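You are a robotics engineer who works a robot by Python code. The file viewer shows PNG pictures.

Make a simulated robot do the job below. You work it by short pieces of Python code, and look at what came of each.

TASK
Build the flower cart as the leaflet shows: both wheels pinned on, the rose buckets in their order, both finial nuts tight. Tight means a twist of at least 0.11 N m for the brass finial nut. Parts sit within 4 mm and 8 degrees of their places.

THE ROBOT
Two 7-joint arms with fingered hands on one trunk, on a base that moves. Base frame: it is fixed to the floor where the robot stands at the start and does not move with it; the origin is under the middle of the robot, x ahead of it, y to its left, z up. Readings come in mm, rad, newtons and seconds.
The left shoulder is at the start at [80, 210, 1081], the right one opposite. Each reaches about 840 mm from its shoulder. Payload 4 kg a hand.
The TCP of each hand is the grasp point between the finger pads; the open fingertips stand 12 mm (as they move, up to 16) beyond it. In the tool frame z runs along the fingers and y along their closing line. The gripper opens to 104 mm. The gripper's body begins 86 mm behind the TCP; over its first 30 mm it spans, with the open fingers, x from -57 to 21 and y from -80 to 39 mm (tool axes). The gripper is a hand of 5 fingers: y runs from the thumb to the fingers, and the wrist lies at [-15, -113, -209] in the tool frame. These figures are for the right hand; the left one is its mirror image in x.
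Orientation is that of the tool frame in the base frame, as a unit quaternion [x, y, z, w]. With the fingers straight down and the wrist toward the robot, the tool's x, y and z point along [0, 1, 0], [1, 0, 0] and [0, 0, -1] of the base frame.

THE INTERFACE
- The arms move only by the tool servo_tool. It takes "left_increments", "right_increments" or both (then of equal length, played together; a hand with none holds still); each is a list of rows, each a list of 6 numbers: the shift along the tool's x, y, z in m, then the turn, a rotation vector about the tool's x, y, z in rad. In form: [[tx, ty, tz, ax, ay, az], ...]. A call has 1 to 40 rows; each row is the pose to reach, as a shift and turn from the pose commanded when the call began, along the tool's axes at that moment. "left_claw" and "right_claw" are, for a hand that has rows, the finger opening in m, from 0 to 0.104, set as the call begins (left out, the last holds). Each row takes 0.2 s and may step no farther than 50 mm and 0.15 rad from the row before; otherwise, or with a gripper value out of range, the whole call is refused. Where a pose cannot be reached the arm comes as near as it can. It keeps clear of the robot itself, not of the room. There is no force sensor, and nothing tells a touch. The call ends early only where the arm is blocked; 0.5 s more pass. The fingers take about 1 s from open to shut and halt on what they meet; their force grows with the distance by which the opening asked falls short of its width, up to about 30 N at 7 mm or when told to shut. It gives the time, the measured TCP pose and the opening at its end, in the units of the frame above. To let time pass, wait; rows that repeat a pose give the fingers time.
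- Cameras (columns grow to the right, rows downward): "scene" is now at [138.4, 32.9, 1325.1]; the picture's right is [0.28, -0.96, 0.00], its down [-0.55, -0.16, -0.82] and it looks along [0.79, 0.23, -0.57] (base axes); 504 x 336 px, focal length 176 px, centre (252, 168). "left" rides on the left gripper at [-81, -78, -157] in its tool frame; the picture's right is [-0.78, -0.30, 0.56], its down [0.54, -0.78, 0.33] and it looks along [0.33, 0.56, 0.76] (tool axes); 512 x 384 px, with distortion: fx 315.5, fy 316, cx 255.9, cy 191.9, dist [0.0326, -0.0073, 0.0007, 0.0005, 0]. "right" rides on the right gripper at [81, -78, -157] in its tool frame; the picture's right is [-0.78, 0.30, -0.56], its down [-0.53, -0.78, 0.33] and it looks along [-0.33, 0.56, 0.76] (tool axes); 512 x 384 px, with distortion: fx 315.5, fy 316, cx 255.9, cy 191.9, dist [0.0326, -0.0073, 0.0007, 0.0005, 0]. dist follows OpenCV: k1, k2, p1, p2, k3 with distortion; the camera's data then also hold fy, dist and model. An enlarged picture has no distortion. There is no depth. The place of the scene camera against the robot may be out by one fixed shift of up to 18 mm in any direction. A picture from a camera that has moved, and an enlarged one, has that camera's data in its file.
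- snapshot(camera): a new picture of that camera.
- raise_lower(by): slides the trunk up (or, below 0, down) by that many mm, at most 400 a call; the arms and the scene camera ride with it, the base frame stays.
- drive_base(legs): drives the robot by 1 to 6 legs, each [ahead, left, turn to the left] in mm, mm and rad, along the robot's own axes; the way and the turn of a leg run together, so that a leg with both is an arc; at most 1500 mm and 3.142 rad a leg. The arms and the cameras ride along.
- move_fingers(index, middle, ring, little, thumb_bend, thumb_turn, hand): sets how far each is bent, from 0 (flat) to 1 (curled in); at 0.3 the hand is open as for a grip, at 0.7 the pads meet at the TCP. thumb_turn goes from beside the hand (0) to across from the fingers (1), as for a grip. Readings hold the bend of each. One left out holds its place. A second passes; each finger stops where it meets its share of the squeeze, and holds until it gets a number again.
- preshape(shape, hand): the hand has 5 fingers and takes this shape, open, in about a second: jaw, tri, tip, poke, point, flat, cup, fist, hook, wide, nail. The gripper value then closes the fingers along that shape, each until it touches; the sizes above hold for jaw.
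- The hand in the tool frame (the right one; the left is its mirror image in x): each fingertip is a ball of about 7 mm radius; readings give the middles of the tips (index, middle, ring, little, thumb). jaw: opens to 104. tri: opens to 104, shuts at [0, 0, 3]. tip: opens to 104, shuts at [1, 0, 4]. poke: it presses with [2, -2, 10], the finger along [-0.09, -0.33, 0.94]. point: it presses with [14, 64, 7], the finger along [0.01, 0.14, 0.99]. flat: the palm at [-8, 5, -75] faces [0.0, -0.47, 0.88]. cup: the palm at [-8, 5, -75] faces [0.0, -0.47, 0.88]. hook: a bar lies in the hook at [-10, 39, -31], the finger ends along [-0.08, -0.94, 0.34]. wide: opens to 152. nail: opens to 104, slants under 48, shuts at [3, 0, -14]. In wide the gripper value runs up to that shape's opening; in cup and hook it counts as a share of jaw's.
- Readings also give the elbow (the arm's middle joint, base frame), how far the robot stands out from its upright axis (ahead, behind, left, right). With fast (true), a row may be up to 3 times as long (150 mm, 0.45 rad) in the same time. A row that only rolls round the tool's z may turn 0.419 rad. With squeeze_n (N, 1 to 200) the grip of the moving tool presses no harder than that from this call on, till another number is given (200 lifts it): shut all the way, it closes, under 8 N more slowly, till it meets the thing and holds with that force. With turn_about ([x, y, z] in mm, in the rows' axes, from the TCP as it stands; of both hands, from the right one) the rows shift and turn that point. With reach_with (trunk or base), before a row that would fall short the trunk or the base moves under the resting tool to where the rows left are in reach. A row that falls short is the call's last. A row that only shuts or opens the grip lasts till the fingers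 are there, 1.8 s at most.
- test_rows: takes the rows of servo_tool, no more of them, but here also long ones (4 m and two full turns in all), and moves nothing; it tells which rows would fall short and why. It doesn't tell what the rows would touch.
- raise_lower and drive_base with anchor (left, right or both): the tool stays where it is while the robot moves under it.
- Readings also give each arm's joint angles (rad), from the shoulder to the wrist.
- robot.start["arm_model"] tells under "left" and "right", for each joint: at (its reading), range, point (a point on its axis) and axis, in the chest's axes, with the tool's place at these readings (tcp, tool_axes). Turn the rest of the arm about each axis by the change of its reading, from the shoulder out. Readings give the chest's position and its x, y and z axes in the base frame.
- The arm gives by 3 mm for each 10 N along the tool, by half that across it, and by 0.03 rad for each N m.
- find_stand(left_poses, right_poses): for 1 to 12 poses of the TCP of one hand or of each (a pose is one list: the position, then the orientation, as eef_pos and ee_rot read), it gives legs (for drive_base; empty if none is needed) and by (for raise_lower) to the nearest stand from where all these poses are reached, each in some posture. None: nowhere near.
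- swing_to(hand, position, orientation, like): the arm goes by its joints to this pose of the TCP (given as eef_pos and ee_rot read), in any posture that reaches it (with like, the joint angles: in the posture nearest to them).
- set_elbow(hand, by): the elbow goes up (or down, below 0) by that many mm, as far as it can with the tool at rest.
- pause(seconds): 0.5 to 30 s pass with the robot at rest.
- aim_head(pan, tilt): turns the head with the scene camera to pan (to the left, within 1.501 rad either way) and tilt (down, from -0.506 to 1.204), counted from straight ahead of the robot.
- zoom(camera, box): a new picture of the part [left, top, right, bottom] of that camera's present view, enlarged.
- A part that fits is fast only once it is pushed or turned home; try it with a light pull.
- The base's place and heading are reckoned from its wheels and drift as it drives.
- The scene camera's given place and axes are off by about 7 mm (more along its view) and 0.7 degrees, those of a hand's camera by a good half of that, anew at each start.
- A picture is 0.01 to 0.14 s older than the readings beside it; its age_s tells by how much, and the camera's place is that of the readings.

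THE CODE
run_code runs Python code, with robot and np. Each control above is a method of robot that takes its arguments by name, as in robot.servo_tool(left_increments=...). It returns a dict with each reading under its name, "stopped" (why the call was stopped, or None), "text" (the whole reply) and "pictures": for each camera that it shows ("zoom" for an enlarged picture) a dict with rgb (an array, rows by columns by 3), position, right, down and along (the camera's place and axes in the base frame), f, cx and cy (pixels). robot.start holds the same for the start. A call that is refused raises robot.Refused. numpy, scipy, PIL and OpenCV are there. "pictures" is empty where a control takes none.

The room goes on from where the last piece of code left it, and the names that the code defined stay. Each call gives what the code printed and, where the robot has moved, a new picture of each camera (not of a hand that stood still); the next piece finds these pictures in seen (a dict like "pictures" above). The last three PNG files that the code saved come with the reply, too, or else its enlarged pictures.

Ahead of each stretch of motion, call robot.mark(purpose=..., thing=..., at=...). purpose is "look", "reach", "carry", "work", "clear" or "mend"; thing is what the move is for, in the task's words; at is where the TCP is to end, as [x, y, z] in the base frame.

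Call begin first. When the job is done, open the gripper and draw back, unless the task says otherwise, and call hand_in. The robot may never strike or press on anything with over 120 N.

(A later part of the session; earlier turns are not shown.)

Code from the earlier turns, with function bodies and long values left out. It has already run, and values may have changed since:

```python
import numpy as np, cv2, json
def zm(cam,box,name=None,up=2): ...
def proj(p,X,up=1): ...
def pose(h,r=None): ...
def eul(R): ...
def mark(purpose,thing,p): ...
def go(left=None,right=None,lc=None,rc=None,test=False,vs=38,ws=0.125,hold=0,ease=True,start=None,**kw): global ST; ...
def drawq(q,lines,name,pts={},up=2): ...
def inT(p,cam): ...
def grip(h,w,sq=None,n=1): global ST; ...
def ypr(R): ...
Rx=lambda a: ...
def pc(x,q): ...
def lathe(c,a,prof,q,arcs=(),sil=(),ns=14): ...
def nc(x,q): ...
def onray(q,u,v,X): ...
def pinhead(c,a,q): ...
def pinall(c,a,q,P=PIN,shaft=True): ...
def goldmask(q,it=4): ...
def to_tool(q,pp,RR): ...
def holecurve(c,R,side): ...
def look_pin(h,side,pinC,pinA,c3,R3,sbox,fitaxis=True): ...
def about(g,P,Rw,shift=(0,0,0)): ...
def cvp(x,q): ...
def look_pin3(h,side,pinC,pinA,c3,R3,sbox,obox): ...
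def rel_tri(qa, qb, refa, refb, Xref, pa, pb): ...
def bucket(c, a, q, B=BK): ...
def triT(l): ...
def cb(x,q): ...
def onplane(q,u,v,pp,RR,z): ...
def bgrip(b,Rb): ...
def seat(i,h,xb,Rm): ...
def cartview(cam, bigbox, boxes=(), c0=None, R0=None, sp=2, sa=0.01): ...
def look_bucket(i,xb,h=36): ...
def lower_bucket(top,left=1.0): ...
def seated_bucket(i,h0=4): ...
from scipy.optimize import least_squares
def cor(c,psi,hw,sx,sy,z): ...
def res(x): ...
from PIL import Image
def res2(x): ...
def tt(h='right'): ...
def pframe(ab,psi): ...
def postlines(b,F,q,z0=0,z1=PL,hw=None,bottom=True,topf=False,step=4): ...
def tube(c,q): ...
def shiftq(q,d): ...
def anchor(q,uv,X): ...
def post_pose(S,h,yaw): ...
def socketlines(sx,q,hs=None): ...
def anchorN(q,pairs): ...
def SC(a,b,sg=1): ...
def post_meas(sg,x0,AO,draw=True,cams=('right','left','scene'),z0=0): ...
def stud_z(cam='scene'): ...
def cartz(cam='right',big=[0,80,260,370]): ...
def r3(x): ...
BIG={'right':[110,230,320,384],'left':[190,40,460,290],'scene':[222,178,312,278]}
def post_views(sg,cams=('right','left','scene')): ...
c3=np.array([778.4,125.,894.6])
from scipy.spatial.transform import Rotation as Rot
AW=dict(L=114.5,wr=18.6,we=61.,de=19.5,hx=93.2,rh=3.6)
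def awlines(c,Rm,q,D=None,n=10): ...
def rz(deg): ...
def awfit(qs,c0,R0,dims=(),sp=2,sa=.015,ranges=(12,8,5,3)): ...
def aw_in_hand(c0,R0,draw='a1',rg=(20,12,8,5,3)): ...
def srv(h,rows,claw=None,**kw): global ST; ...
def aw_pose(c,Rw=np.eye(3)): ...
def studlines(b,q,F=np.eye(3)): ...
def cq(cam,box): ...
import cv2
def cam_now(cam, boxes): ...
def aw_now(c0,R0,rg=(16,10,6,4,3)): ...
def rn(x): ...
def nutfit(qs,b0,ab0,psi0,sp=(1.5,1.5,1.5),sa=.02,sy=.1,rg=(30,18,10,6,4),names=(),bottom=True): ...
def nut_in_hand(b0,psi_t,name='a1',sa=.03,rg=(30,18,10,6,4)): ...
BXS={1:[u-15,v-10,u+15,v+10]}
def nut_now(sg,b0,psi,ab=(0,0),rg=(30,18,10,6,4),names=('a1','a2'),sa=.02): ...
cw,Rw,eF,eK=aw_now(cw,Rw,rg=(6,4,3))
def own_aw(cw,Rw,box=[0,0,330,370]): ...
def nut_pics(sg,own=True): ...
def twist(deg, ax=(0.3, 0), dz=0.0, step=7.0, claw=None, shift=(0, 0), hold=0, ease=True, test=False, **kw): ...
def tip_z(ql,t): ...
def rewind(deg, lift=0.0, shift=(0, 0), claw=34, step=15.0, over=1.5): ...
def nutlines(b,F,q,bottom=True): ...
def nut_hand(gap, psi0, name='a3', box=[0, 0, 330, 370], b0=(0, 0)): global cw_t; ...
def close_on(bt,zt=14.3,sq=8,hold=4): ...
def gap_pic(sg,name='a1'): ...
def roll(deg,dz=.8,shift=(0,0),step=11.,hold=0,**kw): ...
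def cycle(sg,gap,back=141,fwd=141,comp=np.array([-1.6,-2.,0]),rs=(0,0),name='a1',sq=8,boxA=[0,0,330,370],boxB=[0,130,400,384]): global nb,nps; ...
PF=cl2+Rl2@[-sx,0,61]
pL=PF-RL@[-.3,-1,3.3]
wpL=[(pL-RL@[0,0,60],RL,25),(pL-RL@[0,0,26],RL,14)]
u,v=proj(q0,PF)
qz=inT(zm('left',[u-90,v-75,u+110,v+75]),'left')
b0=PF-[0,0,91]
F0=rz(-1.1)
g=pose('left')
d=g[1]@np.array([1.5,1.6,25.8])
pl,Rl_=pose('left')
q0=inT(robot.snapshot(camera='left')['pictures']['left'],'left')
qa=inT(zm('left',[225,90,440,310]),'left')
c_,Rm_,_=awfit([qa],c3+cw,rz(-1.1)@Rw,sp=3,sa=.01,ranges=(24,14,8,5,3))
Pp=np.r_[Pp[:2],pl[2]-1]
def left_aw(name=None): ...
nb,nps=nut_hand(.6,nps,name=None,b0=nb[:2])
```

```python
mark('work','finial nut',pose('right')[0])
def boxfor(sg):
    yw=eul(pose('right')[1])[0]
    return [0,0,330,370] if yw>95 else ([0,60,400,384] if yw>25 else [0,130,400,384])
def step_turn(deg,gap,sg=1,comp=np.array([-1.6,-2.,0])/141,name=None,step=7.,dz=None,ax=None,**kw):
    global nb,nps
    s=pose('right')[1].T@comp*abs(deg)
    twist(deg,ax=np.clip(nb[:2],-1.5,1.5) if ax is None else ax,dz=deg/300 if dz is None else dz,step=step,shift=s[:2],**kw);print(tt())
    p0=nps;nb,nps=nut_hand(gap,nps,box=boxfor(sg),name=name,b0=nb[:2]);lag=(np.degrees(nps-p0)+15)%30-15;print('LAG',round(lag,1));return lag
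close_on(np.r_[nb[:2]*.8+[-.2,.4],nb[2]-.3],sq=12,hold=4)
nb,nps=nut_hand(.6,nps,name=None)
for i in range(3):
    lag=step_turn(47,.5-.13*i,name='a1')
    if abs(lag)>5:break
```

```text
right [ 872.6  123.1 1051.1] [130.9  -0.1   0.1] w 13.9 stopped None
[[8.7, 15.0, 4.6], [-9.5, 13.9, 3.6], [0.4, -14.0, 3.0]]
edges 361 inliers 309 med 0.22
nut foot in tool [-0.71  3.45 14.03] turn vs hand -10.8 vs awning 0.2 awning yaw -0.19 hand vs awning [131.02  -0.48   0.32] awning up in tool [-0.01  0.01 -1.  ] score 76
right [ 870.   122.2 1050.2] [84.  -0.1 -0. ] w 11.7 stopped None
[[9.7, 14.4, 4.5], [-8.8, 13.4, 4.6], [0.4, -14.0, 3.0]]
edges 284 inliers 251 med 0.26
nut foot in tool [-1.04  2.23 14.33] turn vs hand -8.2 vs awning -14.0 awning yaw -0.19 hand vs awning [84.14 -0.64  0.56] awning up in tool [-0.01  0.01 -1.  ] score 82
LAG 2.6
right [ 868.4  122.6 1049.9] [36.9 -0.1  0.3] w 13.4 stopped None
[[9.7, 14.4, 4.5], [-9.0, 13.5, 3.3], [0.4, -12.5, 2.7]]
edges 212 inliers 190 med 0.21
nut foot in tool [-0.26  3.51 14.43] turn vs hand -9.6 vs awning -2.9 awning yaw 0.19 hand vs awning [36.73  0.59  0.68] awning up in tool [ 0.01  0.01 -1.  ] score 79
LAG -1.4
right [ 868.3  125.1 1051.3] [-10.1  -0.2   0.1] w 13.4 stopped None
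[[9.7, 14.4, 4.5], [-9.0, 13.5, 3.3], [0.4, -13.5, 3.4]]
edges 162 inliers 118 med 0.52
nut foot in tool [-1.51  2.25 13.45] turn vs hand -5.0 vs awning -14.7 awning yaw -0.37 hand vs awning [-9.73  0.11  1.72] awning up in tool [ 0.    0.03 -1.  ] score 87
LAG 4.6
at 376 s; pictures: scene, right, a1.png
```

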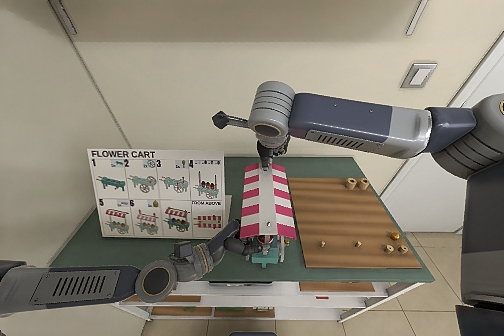

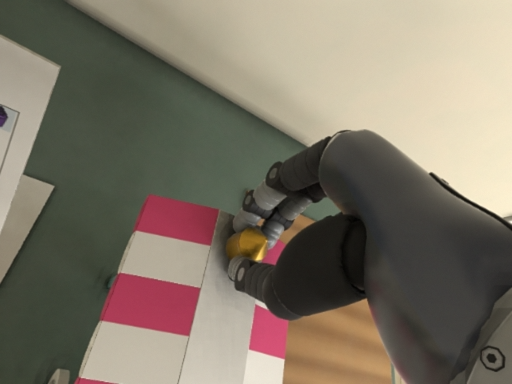

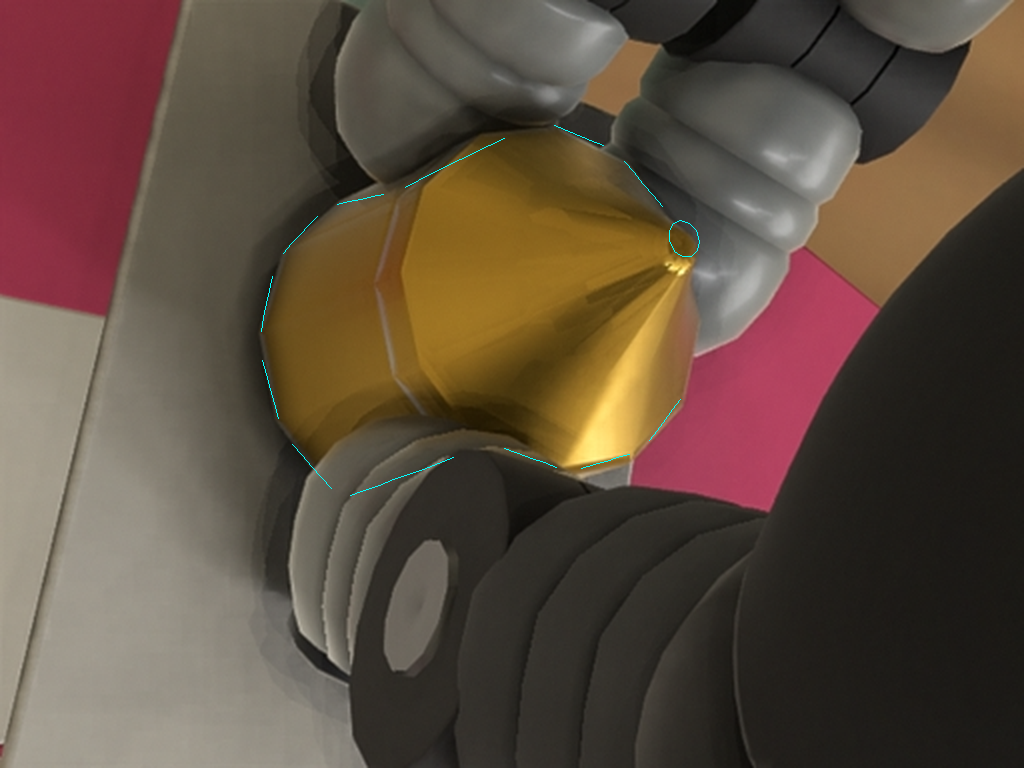

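```python
def regrip(back,gap,sg=1,rs=(1.5,2.),sq=12,name=None):
    global nb,nps
    s=pose('right')[1].T@np.array([rs[0],rs[1],0.]);rewind(back,lift=.6,shift=s[:2])
    nb,nps=nut_hand(gap,nps-np.radians(back),name=name,box=boxfor(sg))
    assert np.hypot(nb[0],nb[1])<5 and abs(nb[2]-14.3)<3.5,nb
    close_on(np.r_[nb[:2]*.8+[-.2,.4],nb[2]-.3],sq=sq,hold=4)
    nb,nps=nut_hand(gap,nps,name=None,box=boxfor(sg))
regrip(127,.2)
q0=inT(robot.snapshot(camera='scene')['pictures']['scene'],'scene')
for i in range(3):
    lag=step_turn(42,.1,name='a1')
    if abs(lag)>5:break
zm('scene',BXS[1],'a2')
```

```text
right [ 870.1  124.2 1051.3] [116.7  -0.2  -0.1] w 34.6 stopped None
edges 361 inliers 320 med 0.22
nut foot in tool [-0.63 -0.49 16.26] turn vs hand 13.1 vs awning 10.7 awning yaw -0.91 hand vs awning [117.53  -0.13  -0.21] awning up in tool [-0. -0. -1.] score 101
right [ 870.5  126.2 1049.7] [116.7  -0.2  -0.1] w 15.4 stopped None
[[7.2, 14.0, 4.0], [-9.3, 10.8, 4.4], [0.2, -15.7, 3.2]]
edges 341 inliers 297 med 0.21
nut foot in tool [-0.16  0.72 14.35] turn vs hand 14.0 vs awning 10.7 awning yaw -0.07 hand vs awning [116.69  -0.6    0.59] awning up in tool [-0.01  0.01 -1.  ] score 84
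right [ 871.1  125.  1047.6] [74.8 -0.4  0.2] w 12.1 stopped None
[[10.6, 12.1, 4.9], [-9.6, 10.7, 2.6], [-4.2, -14.3, 1.5]]
edges 277 inliers 250 med 0.22
nut foot in tool [-0.26  1.51 11.85] turn vs hand 6.3 vs awning -9.0 awning yaw 0.08 hand vs awning [74.65 -0.15  0.71] awning up in tool [-0.    0.01 -1.  ] score 95
LAG -7.7
at 383 s; pictures: scene, right, a1.png, a2.png
```

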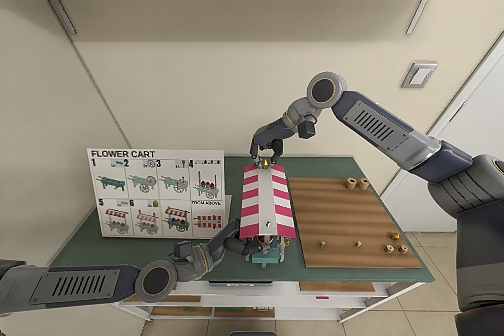

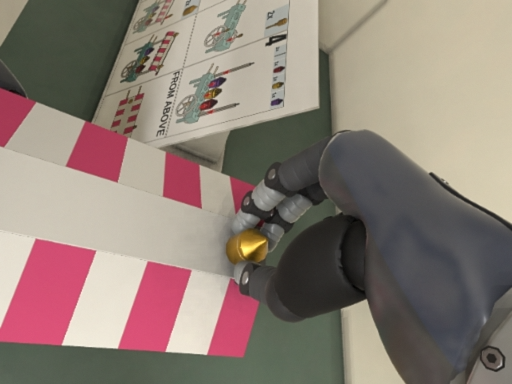

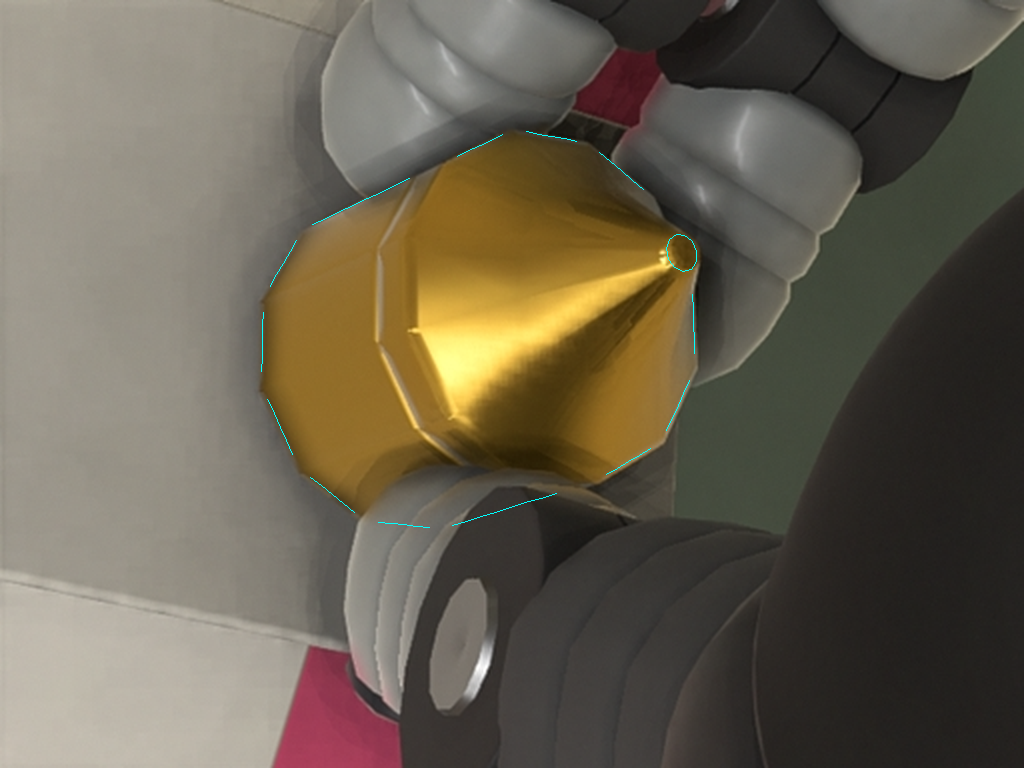

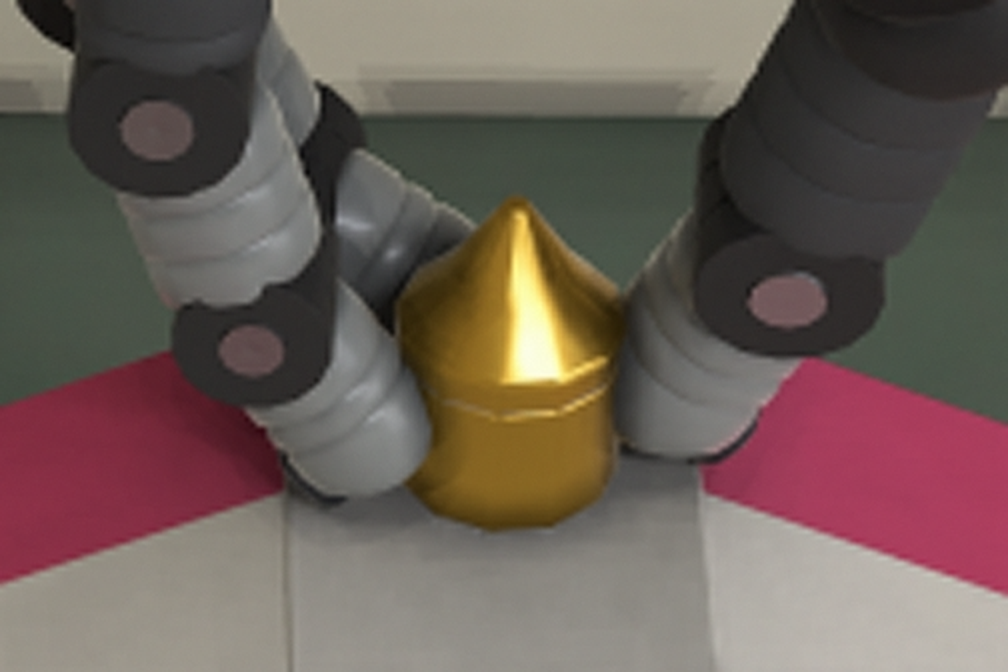

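```python
def tight_step(deg,sg=1,name='a1',**kw):
    global nb,nps
    s=pose('right')[1].T@(np.array([-1.6,-2.,0])/141*deg)
    twist(deg,ax=np.clip(nb[:2],-1.5,1.5),dz=0,step=4,shift=s[:2],ease=False,**kw);print(tt())
    nb,nps=nut_hand(0,nps+np.radians(deg*.6),box=boxfor(sg),name=name,b0=nb[:2])
tight_step(14);left_aw()
```

```text
right [ 868.7  125.1 1049. ] [60.9  0.1  0.1] w 12.2 stopped None
[[9.5, 12.9, 4.9], [-9.6, 10.7, 2.6], [-2.4, -13.9, 2.1]]
edges 249 inliers 222 med 0.24
nut foot in tool [-0.74  2.18 12.17] turn vs hand 7.9 vs awning 8.6 awning yaw 0.24 hand vs awning [60.63  0.75  0.34] awning up in tool [ 0.01  0.01 -1.  ] score 93
edges 254 inliers 210 med 0.23
awning by left: centre [ 776.98  125.3  1034.72] turn [-0.76 -0.37  0.19]
at 384 s; pictures: scene, right, a1.png
```

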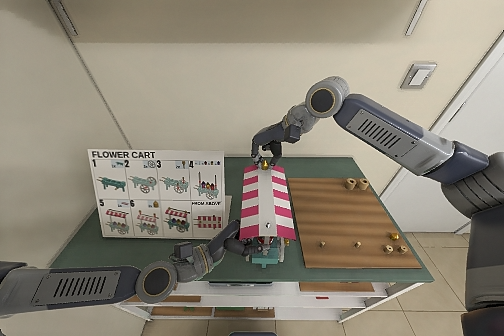

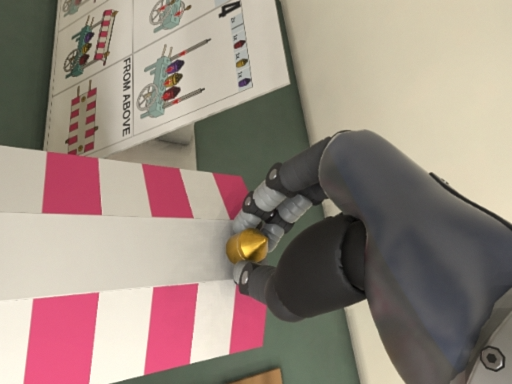

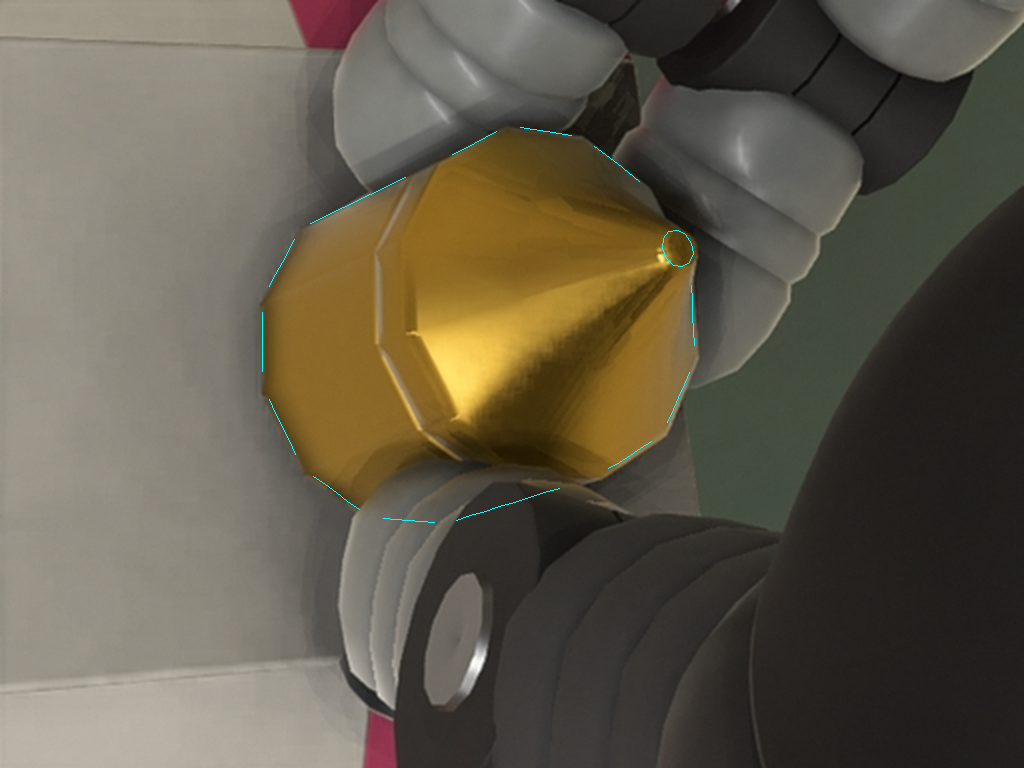

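```python
def tight_step(deg,sg=1,name='a1',dz=0,f=.3,**kw):
    global nb,nps
    s=pose('right')[1].T@(np.array([-1.6,-2.,0])/141*deg)
    twist(deg,ax=np.clip(nb[:2],-1.5,1.5),dz=dz,step=5,shift=s[:2],ease=False,**kw);print(tt())
    nb,nps=nut_hand(0,nps+np.radians(deg*f),box=boxfor(sg),name=name,b0=nb[:2])
tight_step(22,dz=-1);left_aw()
```

```text
right [ 867.5  126.6 1050.2] [38.9  0.1 -0. ] w 12.6 stopped None
[[8.5, 11.7, 4.4], [-9.6, 10.7, 2.6], [3.4, -14.0, 2.8]]
edges 213 inliers 188 med 0.22
nut foot in tool [-1.55  3.34 14.63] turn vs hand -12.4 vs awning -4.1 awning yaw 0.65 hand vs awning [38.27  0.89  0.09] awning up in tool [ 0.02  0.   -1.  ] score 80
edges 261 inliers 216 med 0.21
awning by left: centre [ 777.63  126.16 1034.9 ] turn [-0.82 -0.43  0.48]
at 386 s; pictures: scene, right, a1.png
```

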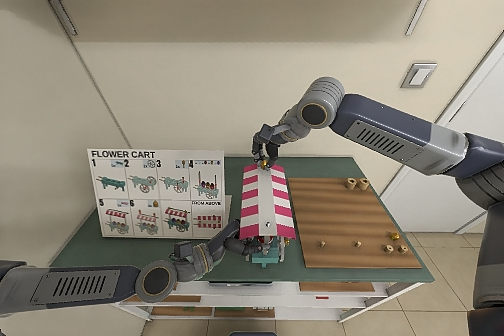

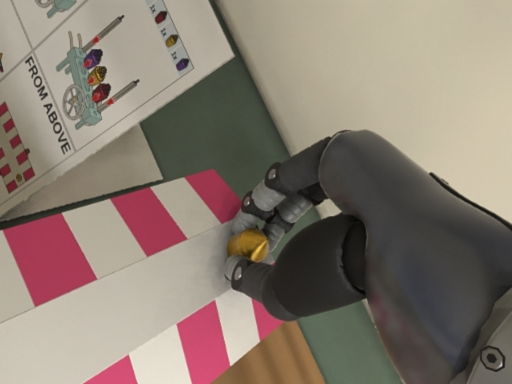

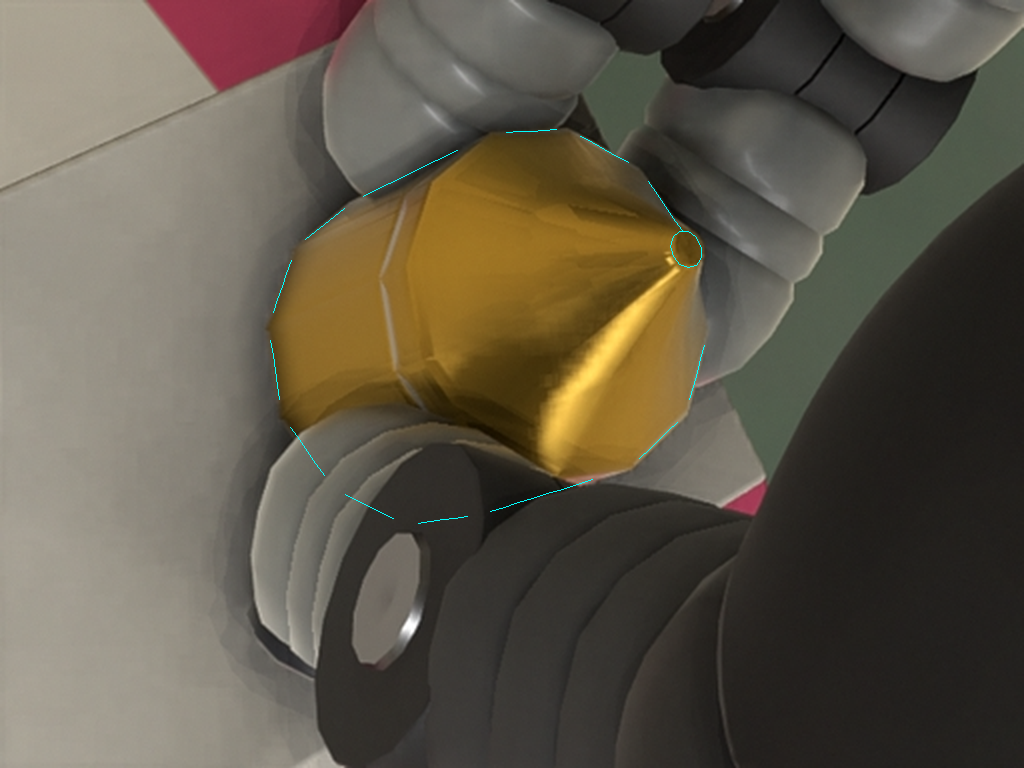

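```python
tight_step(25,f=0)
tight_step(25,f=0)
```

```text
right [ 867.   126.7 1050.5] [13.9 -0.2  0.2] w 11.9 stopped None
[[8.9, 11.2, 3.4], [-9.3, 13.2, 4.3], [-1.9, -13.8, 2.4]]
edges 180 inliers 170 med 0.24
nut foot in tool [-3.03  3.74 15.68] turn vs hand 4.9 vs awning -10.7 awning yaw -0.54 hand vs awning [14.38  0.08 -0.  ] awning up in tool [ 0.  0. -1.] score 80
right [ 870.1  127.2 1051.1] [-11.1   0.    0.4] w 11.3 stopped None
[[8.0, 7.6, 1.8], [-9.3, 13.2, 4.3], [7.4, -5.3, 0.7]]
edges 142 inliers 111 med 0.32
nut foot in tool [-0.35  2.88 12.6 ] turn vs hand -4.0 vs awning -14.0 awning yaw -1.18 hand vs awning [-9.98 -1.1   0.72] awning up in tool [-0.02  0.01 -1.  ] score 45
at 389 s; pictures: scene, right, a1.png
```

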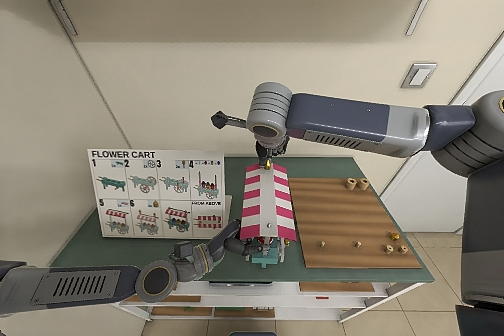

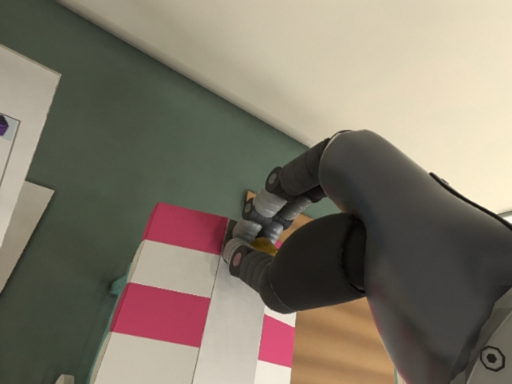

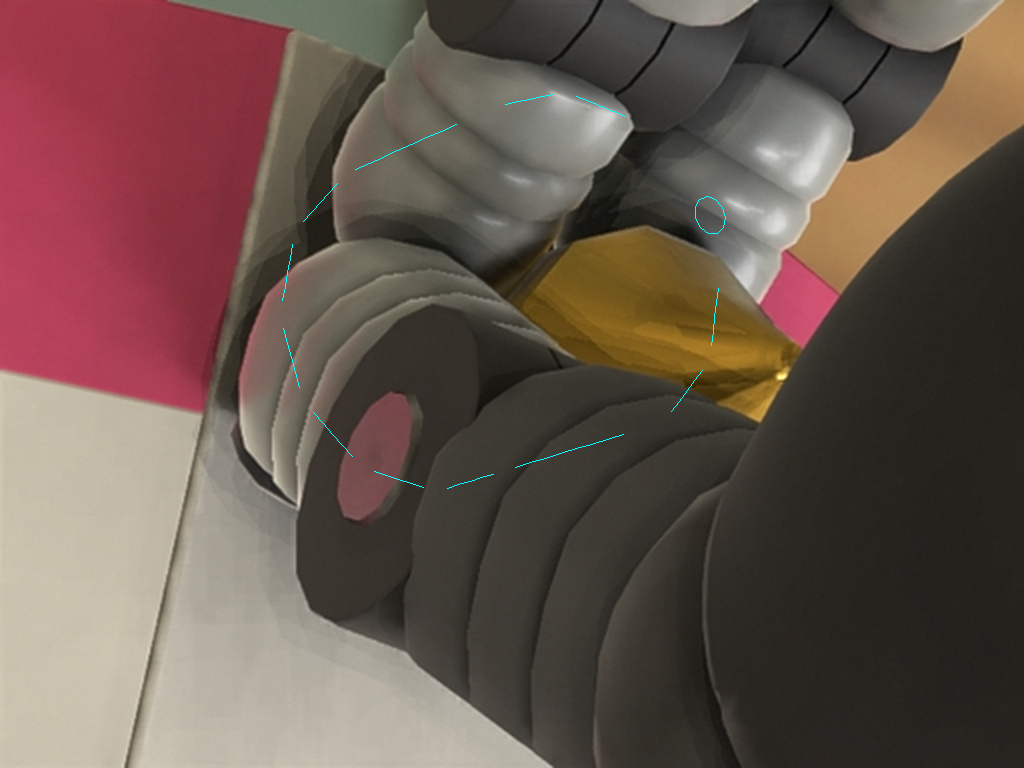

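```python
mark('mend','finial nut',pose('right')[0])
srv('right',[[-2,0,-1,0,0,0]]*4,claw=36);print(tt(),tt('left'))
nb,nps=nut_hand(0,nps,box=boxfor(1),name='a1',b0=(-2,0))
left_aw('a2')
(b_,),cs2,Rs2=cartview('scene',BIG['scene'],())
zm('scene',[215,150,335,280],'a3')
```

```text
right [ 867.8  123.8 1050.7] [-11.5  -0.2   0.1] w 34.2 stopped None
[[8.5, 25.2, 3.9], [-8.5, 24.3, 3.8], [1.2, -25.3, 2.7]] [[-1.0, 7.3, 4.5], [8.4, -2.2, -59.4], [-1.4, -12.8, 3.0]]
edges 156 inliers 117 med 0.38
nut foot in tool [-2.03  2.01 14.66] turn vs hand -6.3 vs awning 13.4 awning yaw -1.23 hand vs awning [-10.34  -0.44   0.83] awning up in tool [-0.01  0.01 -1.  ] score 102
edges 262 inliers 223 med 0.23
awning by left: centre [ 778.98  122.8  1034.97] turn [-0.13 -0.18 -1.15]
scene cart [775.81 125.66 901.61] [-0.51 -1.61 -0.26]
at 390 s; pictures: scene, right, a1.png, a2.png, a3.png
```

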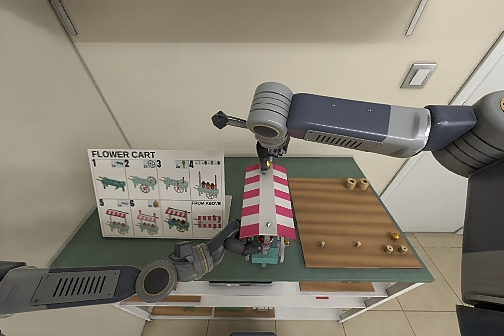

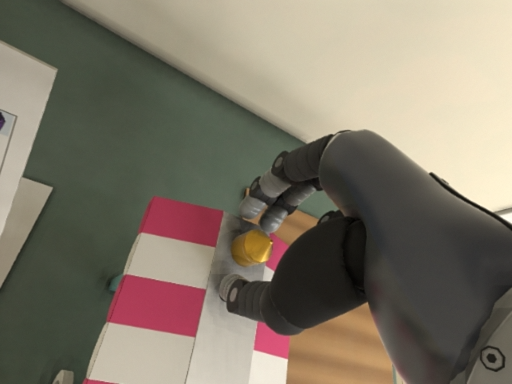

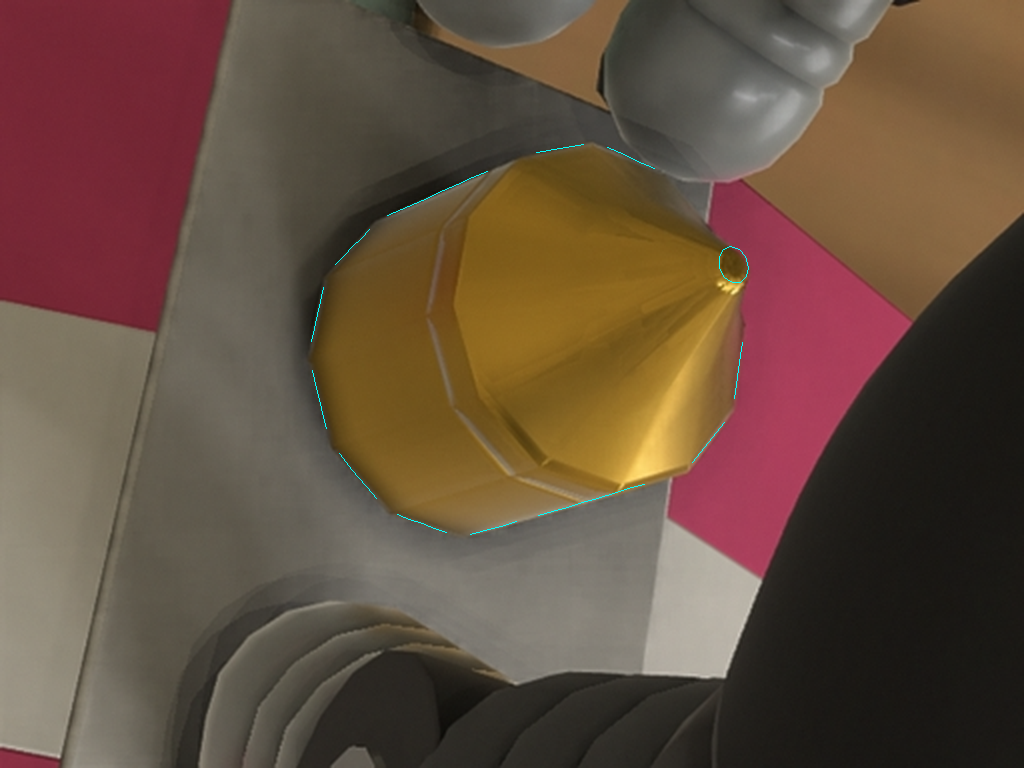

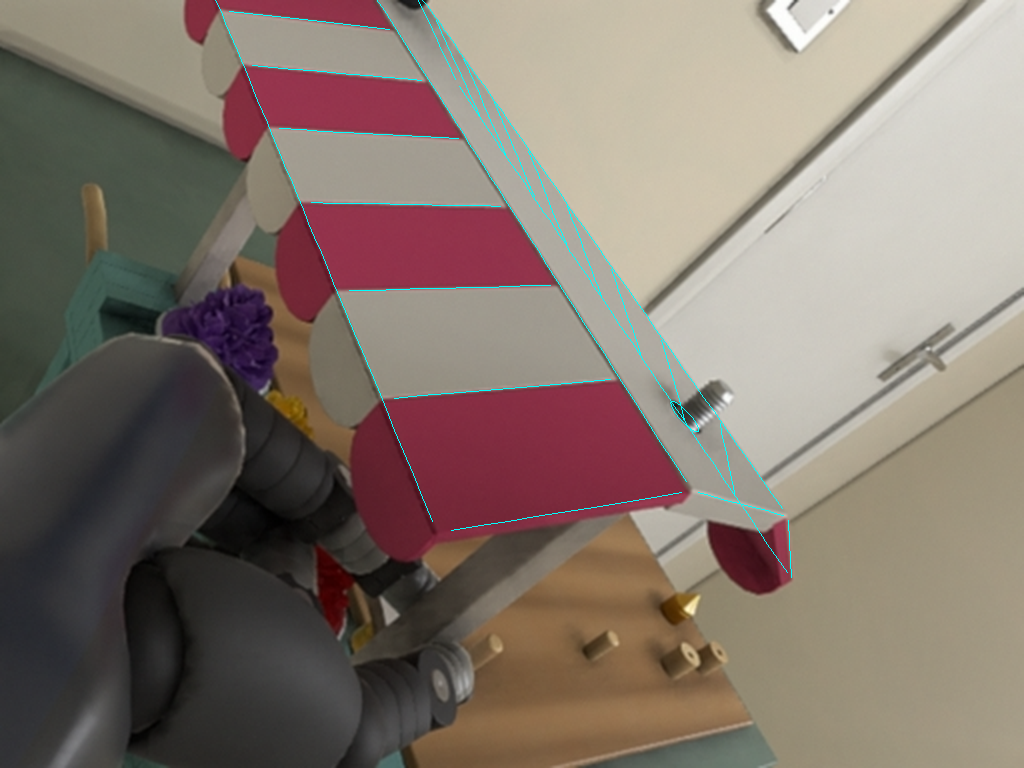

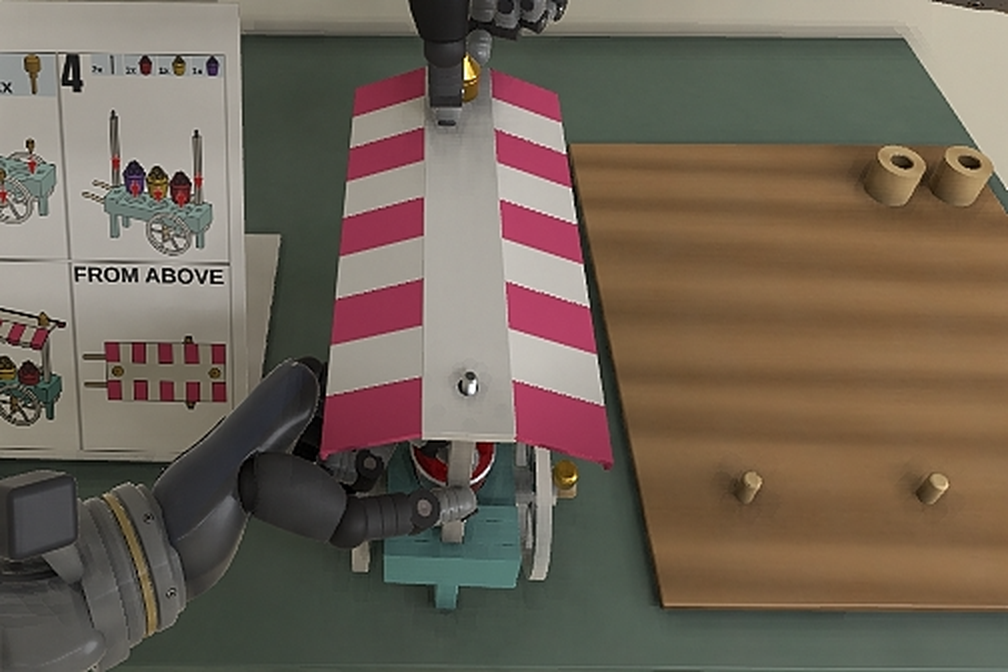

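```python
from scipy.ndimage import map_coordinates,gaussian_filter
def full(h='right'):
    pp,RR=pose(h);ims=[zm(h,[0,0,512,384]) for _ in range(2)];q=inT(ims[0],h)
    q['g']=np.mean([cv2.cvtColor(i['rgb'],cv2.COLOR_RGB2GRAY).astype(float) for i in ims],0);q['pose']=(pp,RR);return q
def room_depth(o,D):
    T=np.full(D.shape[:-1],3000.)
    def pl(n,c,ok):
        t=(c-o@n)/(D@n);P=o+D*t[...,None];m=(t>0)&(t<T)&ok(P);T[m]=t[m]
    pl(np.array([0,0,1.]),0,lambda P:P[...,0]<1235);pl(np.array([1.,0,0]),1235,lambda P:P[...,2]>0);pl(np.array([0,1.,0]),780,lambda P:P[...,2]>0)
    pl(np.array([0,0,1.]),802,lambda P:(P[...,0]>645)&(P[...,0]<1235)&(P[...,1]>-360)&(P[...,1]<700))
    pl(np.array([1,0,-.565]),765-.565*800,lambda P:(P[...,1]>251)&(P[...,1]<640)&(P[...,2]>800)&(P[...,2]<1062))
    return T
def spring(q0,q1,show=None,h='right'):
    H,W=q0['g'].shape;v,u=np.mgrid[0:H,0:W].astype(float)
    D=q0['along']+((u-q0['cx'])/q0['f'])[...,None]*q0['right']+((v-q0['cy'])/q0['f'])[...,None]*q0['down']
    P=q0['position']+D*room_depth(q0['position'],D)[...,None]
    m=np.ones((H,W),np.uint8);poly=np.array([(205,345),(205,185),(262,135),(330,112),(385,115),(445,160),(512,195),(512,384),(205,384)],np.int32)
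    if h=='left':poly[:,0]=511-poly[:,0]
    cv2.fillPoly(m,[poly],0)
    bx=np.array([[x_,y_,z_] for x_ in np.linspace(655,950,12) for y_ in(42,125,205) for z_ in(800,900,1040)]);bx=bx[(bx-q0['position'])@q0['along']>30]
    cv2.fillPoly(m,[cv2.convexHull(np.clip(proj(q0,bx),-3000,3000).astype(np.int32))],0);m[:6]=m[-6:]=0;m[:,:6]=m[:,-6:]=0
    a,b=gaussian_filter(q0['g'],1.),gaussian_filter(q1['g'],1.);gy,gx=np.gradient(a);sel=(m>0)&(np.hypot(gx,gy)>1.5)
    pp,RR=q0['pose'];Pt=(P[sel]-pp)@RR;A=RR.T@np.c_[q0['right'],q0['down'],q0['along']];oc=RR.T@(q0['position']-pp);ia=a[sel]
    def res(x):
        X=((Pt-x[3:6])@Rot.from_rotvec(np.radians(x[:3])).as_matrix()-oc)@A
        uu=q0['cx']+q0['f']*X[:,0]/X[:,2];vv=q0['cy']+q0['f']*X[:,1]/X[:,2]
        return np.r_[(map_coordinates(b,[vv,uu],order=1,mode='nearest')*(1+x[6])+x[7]-ia),x[3:6]*4]
    s=least_squares(res,np.zeros(8),x_scale=[.1,.1,.1,.5,.5,.5,.01,1],loss='soft_l1',f_scale=1.5,jac='3-point',diff_step=None)
    cov=np.linalg.inv(s.jac.T@s.jac)*np.mean(np.minimum(s.fun**2,9))*9
    print('hand moved: turn deg',np.round(s.x[:3],3).tolist(),'+-',np.round(np.sqrt(np.diag(cov))[:3],3).tolist(),'shift',np.round(s.x[3:6],2).tolist(),'n',sel.sum(),'rms',round(float(np.sqrt(np.mean(s.fun**2))),2),'=> twist N m',round(np.radians(s.x[2])/.03,3))
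    if show:Image.fromarray(np.where(sel[...,None],[0,255,255],q0['rgb']).astype(np.uint8)).save(show+'.png')
    return s.x
qa_=full();qb_=full();spring(qa_,qb_,'a1')
```

```text
hand moved: turn deg [0.0, -0.0, -0.001] +- [0.001, 0.001, 0.001] shift [-0.0, 0.0, -0.0] n 7686 rms 0.28 => twist N m -0.001
at 390 s; pictures: a1.png
```

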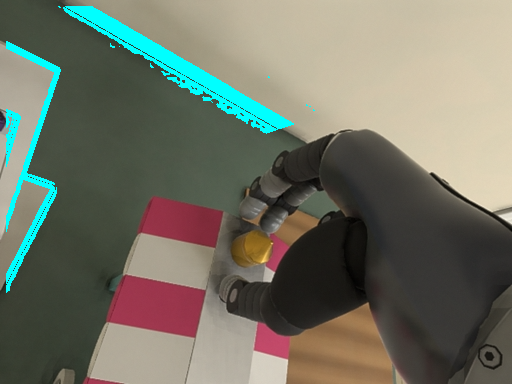

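```python
mark('work','finial nut',pose('right')[0])
s=pose('right')[1].T@np.array([1.5,2.,0])+np.r_[nb[:2],0]*.7;rewind(98.5,lift=.6,shift=s[:2])
nb,nps=nut_hand(0,nps-np.radians(98.5),name=None,box=boxfor(1))
assert np.hypot(nb[0],nb[1])<5
srv('right',[[nb[0]*.85,nb[1]*.85+.3,nb[2]-14.6,0,0,0]]*1,claw=26)
F0_=full();nb,nps=nut_hand(0,nps,name=None,box=boxfor(1))
grip('right',0,9);F1_=full();spring(F0_,F1_)
nb,nps=nut_hand(0,nps,name=None,box=boxfor(1))
tight_step(25,f=.5);F2_=full()
```

```text
right [ 871.5  123.7 1051.8] [87.4  0.1 -0.5] w 33.5 stopped None
edges 289 inliers 257 med 0.26
nut foot in tool [ 1.3  -0.2  15.75] turn vs hand -13.6 vs awning 14.8 awning yaw -0.96 hand vs awning [88.29  0.06 -0.55] awning up in tool [ 0.   -0.01 -1.  ] score 107
right [ 869.   125.2 1051.2] [87.2  0.1 -0.5] w 27.5 stopped None
edges 281 inliers 232 med 0.24
nut foot in tool [-2.81 -0.78 14.76] turn vs hand -12.9 vs awning 13.8 awning yaw 0.51 hand vs awning [86.71  0.09  0.56] awning up in tool [ 0.    0.01 -1.  ] score 101
right w 14.3 tips [[8.7, 11.5, 4.0], [-8.5, 12.8, 4.4], [-0.1, -15.3, 3.0]] 
hand moved: turn deg [0.008, 0.023, 0.019] +- [0.003, 0.003, 0.002] shift [-0.11, 0.15, 0.24] n 15656 rms 1.15 => twist N m 0.011
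edges 287 inliers 244 med 0.26
nut foot in tool [-3.02  0.64 14.56] turn vs hand -11.7 vs awning -14.7 awning yaw 0.29 hand vs awning [86.92  0.05  0.35] awning up in tool [ 0.    0.01 -1.  ] score 85
right [ 868.8  125.5 1050.6] [62.4 -0.1 -0.2] w 11.8 stopped None
[[9.4, 11.3, 4.2], [-8.5, 12.8, 4.4], [-2.7, -15.4, 2.6]]
edges 258 inliers 228 med 0.22
nut foot in tool [-2.81  0.81 15.13] turn vs hand 10.0 vs awning 12.7 awning yaw -0.41 hand vs awning [62.76  0.19  0.19] awning up in tool [ 0.  0. -1.] score 85
at 397 s; pictures: scene, right, a1.png
```

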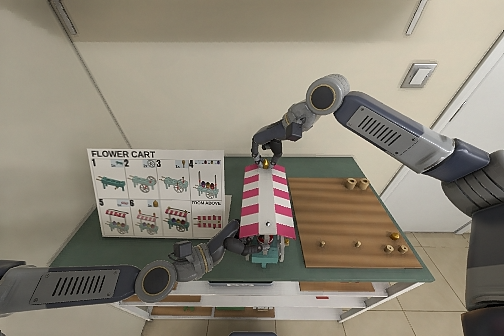

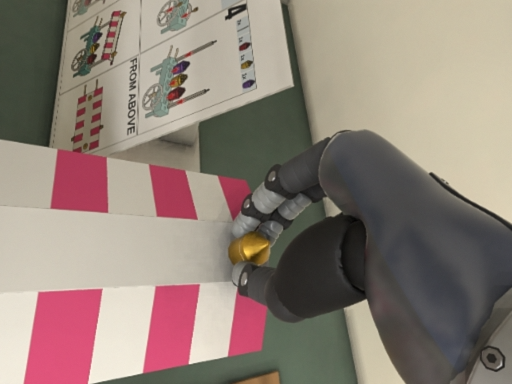

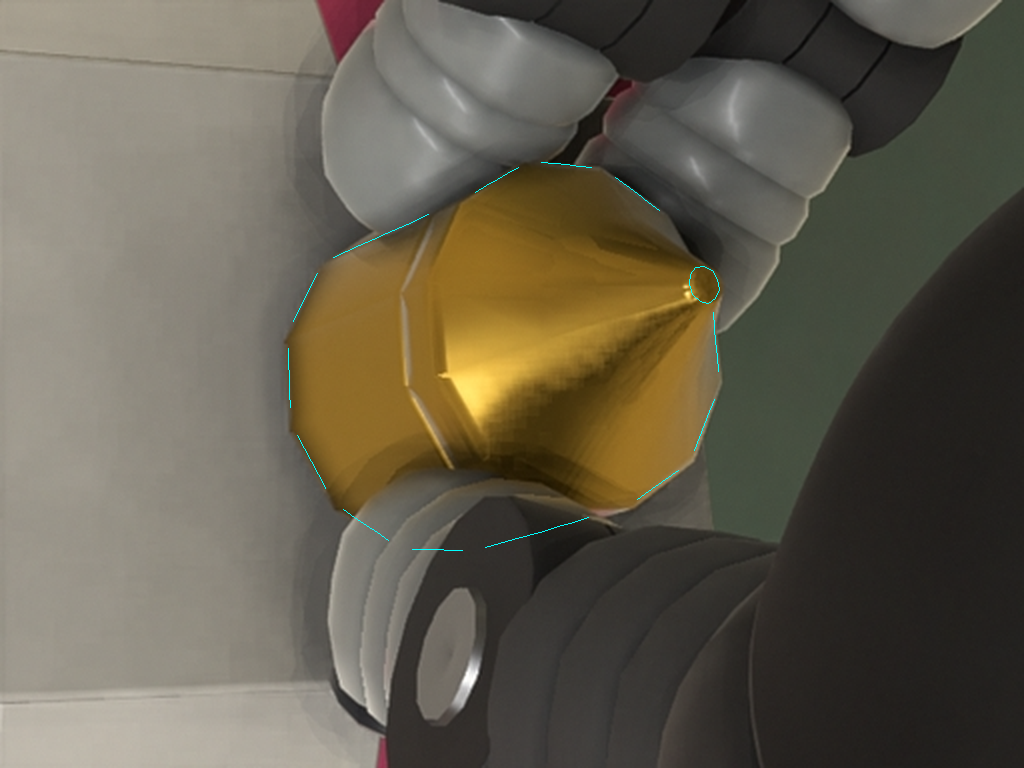

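```python
srv('right',[[0,0,0,0,0,0]]*2,claw=28);F3_=full();spring(F2_,F3_)
nb,nps=nut_hand(0,nps,name=None,box=boxfor(1),b0=nb[:2]);print(tt())
```

```text
right [ 868.9  125.9 1051.1] [62.4 -0.1 -0.2] w 28.3 stopped None
hand moved: turn deg [-0.074, -0.005, -0.025] +- [0.007, 0.004, 0.009] shift [-0.01, 0.4, -0.29] n 15952 rms 2.99 => twist N m -0.015
edges 248 inliers 215 med 0.23
nut foot in tool [-3.4  -1.41 15.71] turn vs hand 12.4 vs awning -14.4 awning yaw -0.84 hand vs awning [63.19  0.01 -0.31] awning up in tool [ 0. -0. -1.] score 103
[[9.2, 21.1, 4.6], [-8.8, 20.5, 4.1], [-0.8, -22.4, 3.2]]
at 398 s; pictures: scene, right, 889_zoom.png, 890_zoom.png, 891_zoom.png
```

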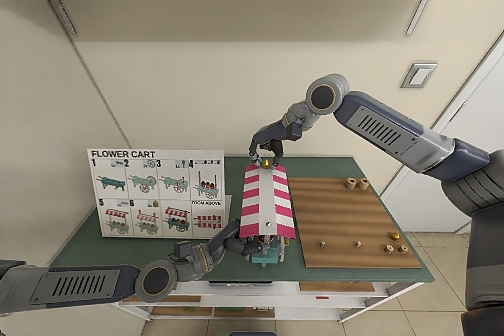

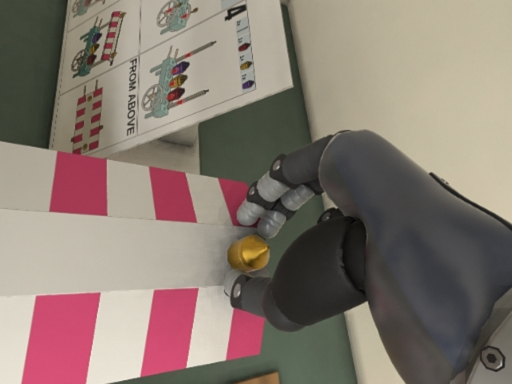

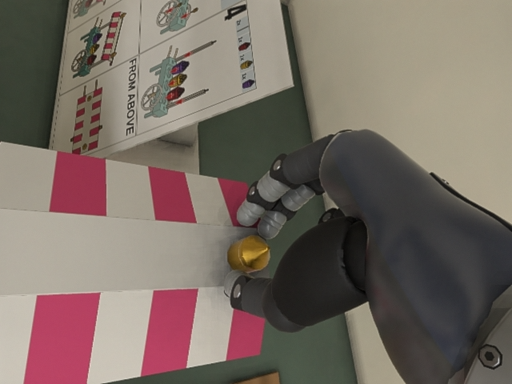

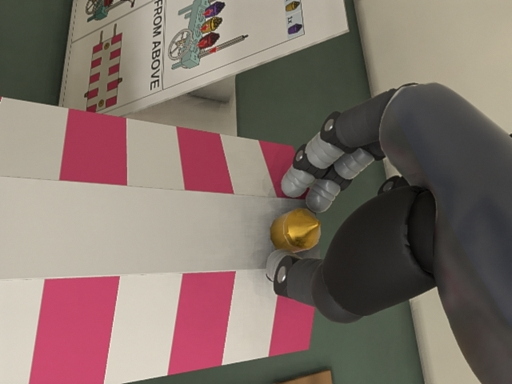

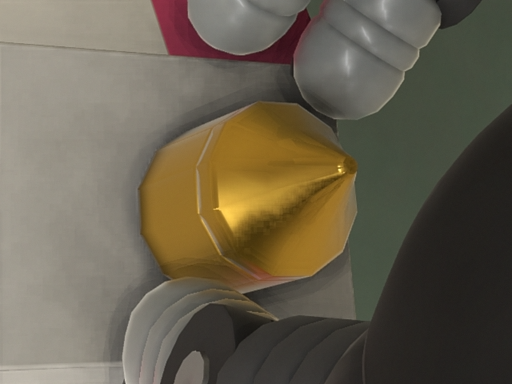

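```python
def centre(tol=.9,goal=(0,0,14.4),n=2,sg=1,gap=0,claw=None):
    global nb,nps
    for i in range(n):
        e=nb-np.array(goal)
        if np.hypot(e[0],e[1])<tol and abs(e[2])<1.3:break
        srv('right',[[*(e*.9),0,0,0]],claw=claw)
        nb,nps=nut_hand(gap,nps,name=None,box=boxfor(sg),b0=(nb-e*.9)[:2])
centre();drawq(inT(zm('right',[205,215,295,290]),'right'),[],'a1')
```

```text
right [ 872.   121.6 1048.7] [62.4 -0.1 -0.2] w 28.3 stopped None
edges 257 inliers 219 med 0.23
nut foot in tool [ 0.67 -0.05 13.64] turn vs hand 12.3 vs awning -14.3 awning yaw -1.08 hand vs awning [63.44 -0.   -0.35] awning up in tool [-0.   -0.01 -1.  ] score 105
at 399 s; pictures: scene, right, a1.png
```

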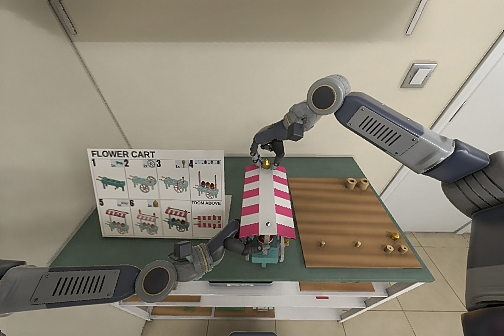

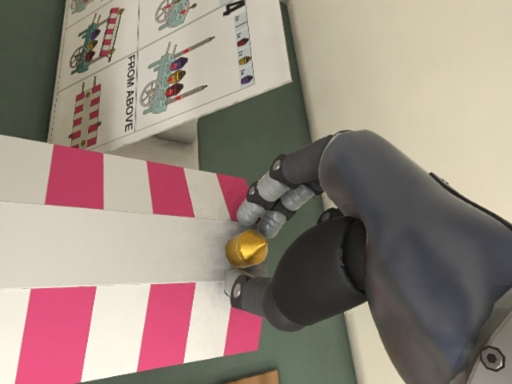

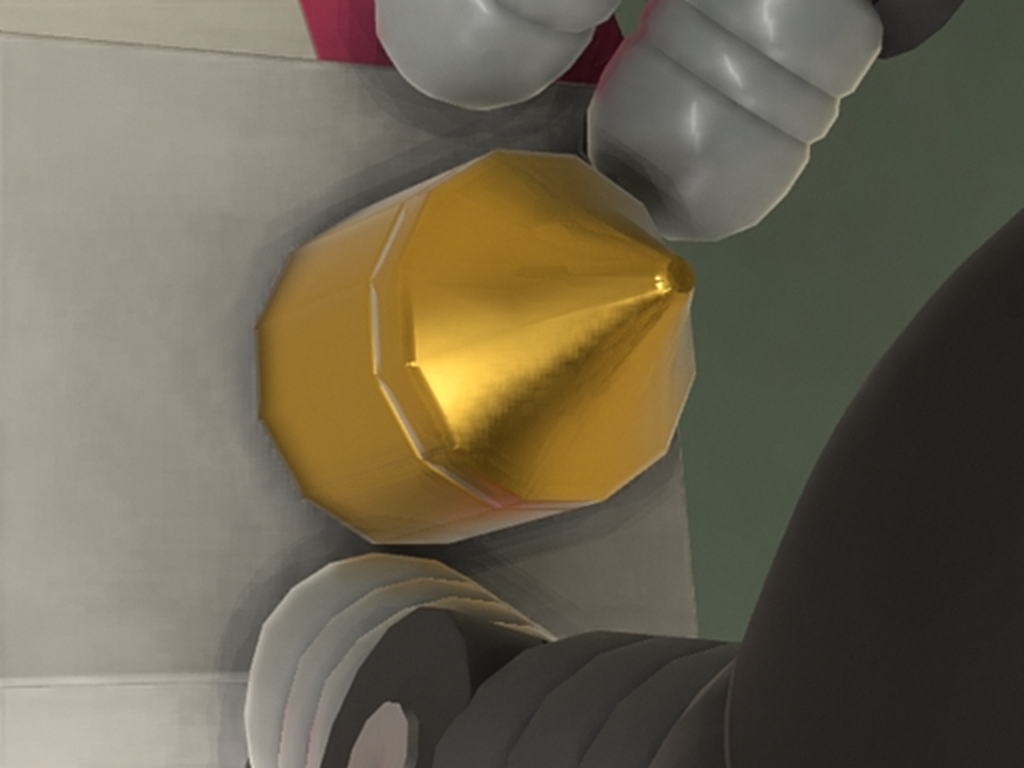

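```python
grip('right',0,20)
nb,nps=nut_hand(0,nps,name=None,box=boxfor(1),b0=nb[:2])
if abs(nb[0])<2.5:
    tight_step(13,f=.5,name='a1')
    if abs(nb[0])<2.5: tight_step(13,f=.5,name='a2');F2_=full()
left_aw()
```

```text
right w 15.1 tips [[9.5, 13.1, 3.4], [-9.3, 11.0, 3.5], [-0.7, -18.9, 3.5]] 
edges 251 inliers 226 med 0.23
nut foot in tool [-0.54 -2.33 13.58] turn vs hand -13.0 vs awning -9.1 awning yaw -1.49 hand vs awning [63.84 -0.22 -0.86] awning up in tool [-0.   -0.01 -1.  ] score 80
right [ 872.   122.1 1048.3] [49.6  0.1 -0.1] w 10.8 stopped None
[[9.6, 10.3, 3.2], [-10.7, 8.8, 2.1], [-3.2, -15.1, 1.7]]
edges 227 inliers 204 med 0.22
nut foot in tool [-0.66 -1.19 13.34] turn vs hand -8.0 vs awning 13.3 awning yaw -1.68 hand vs awning [51.25  0.12 -0.38] awning up in tool [ 0.   -0.01 -1.  ] score 87
right [ 871.4  122.3 1048.1] [36.3 -0.2  0.3] w 9.7 stopped None
[[8.8, 11.5, 4.4], [-8.9, 7.0, 3.2], [-2.6, -14.7, 2.4]]
edges 209 inliers 184 med 0.23
nut foot in tool [ 2.3  -0.85 13.19] turn vs hand 8.1 vs awning -14.8 awning yaw -0.93 hand vs awning [37.15  0.6   0.26] awning up in tool [ 0.01  0.01 -1.  ] score 92
edges 252 inliers 217 med 0.2
awning by left: centre [ 777.37  124.88 1035.32] turn [-0.58 -0.48 -0.94]
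at 402 s; pictures: scene, right, a1.png, a2.png
```

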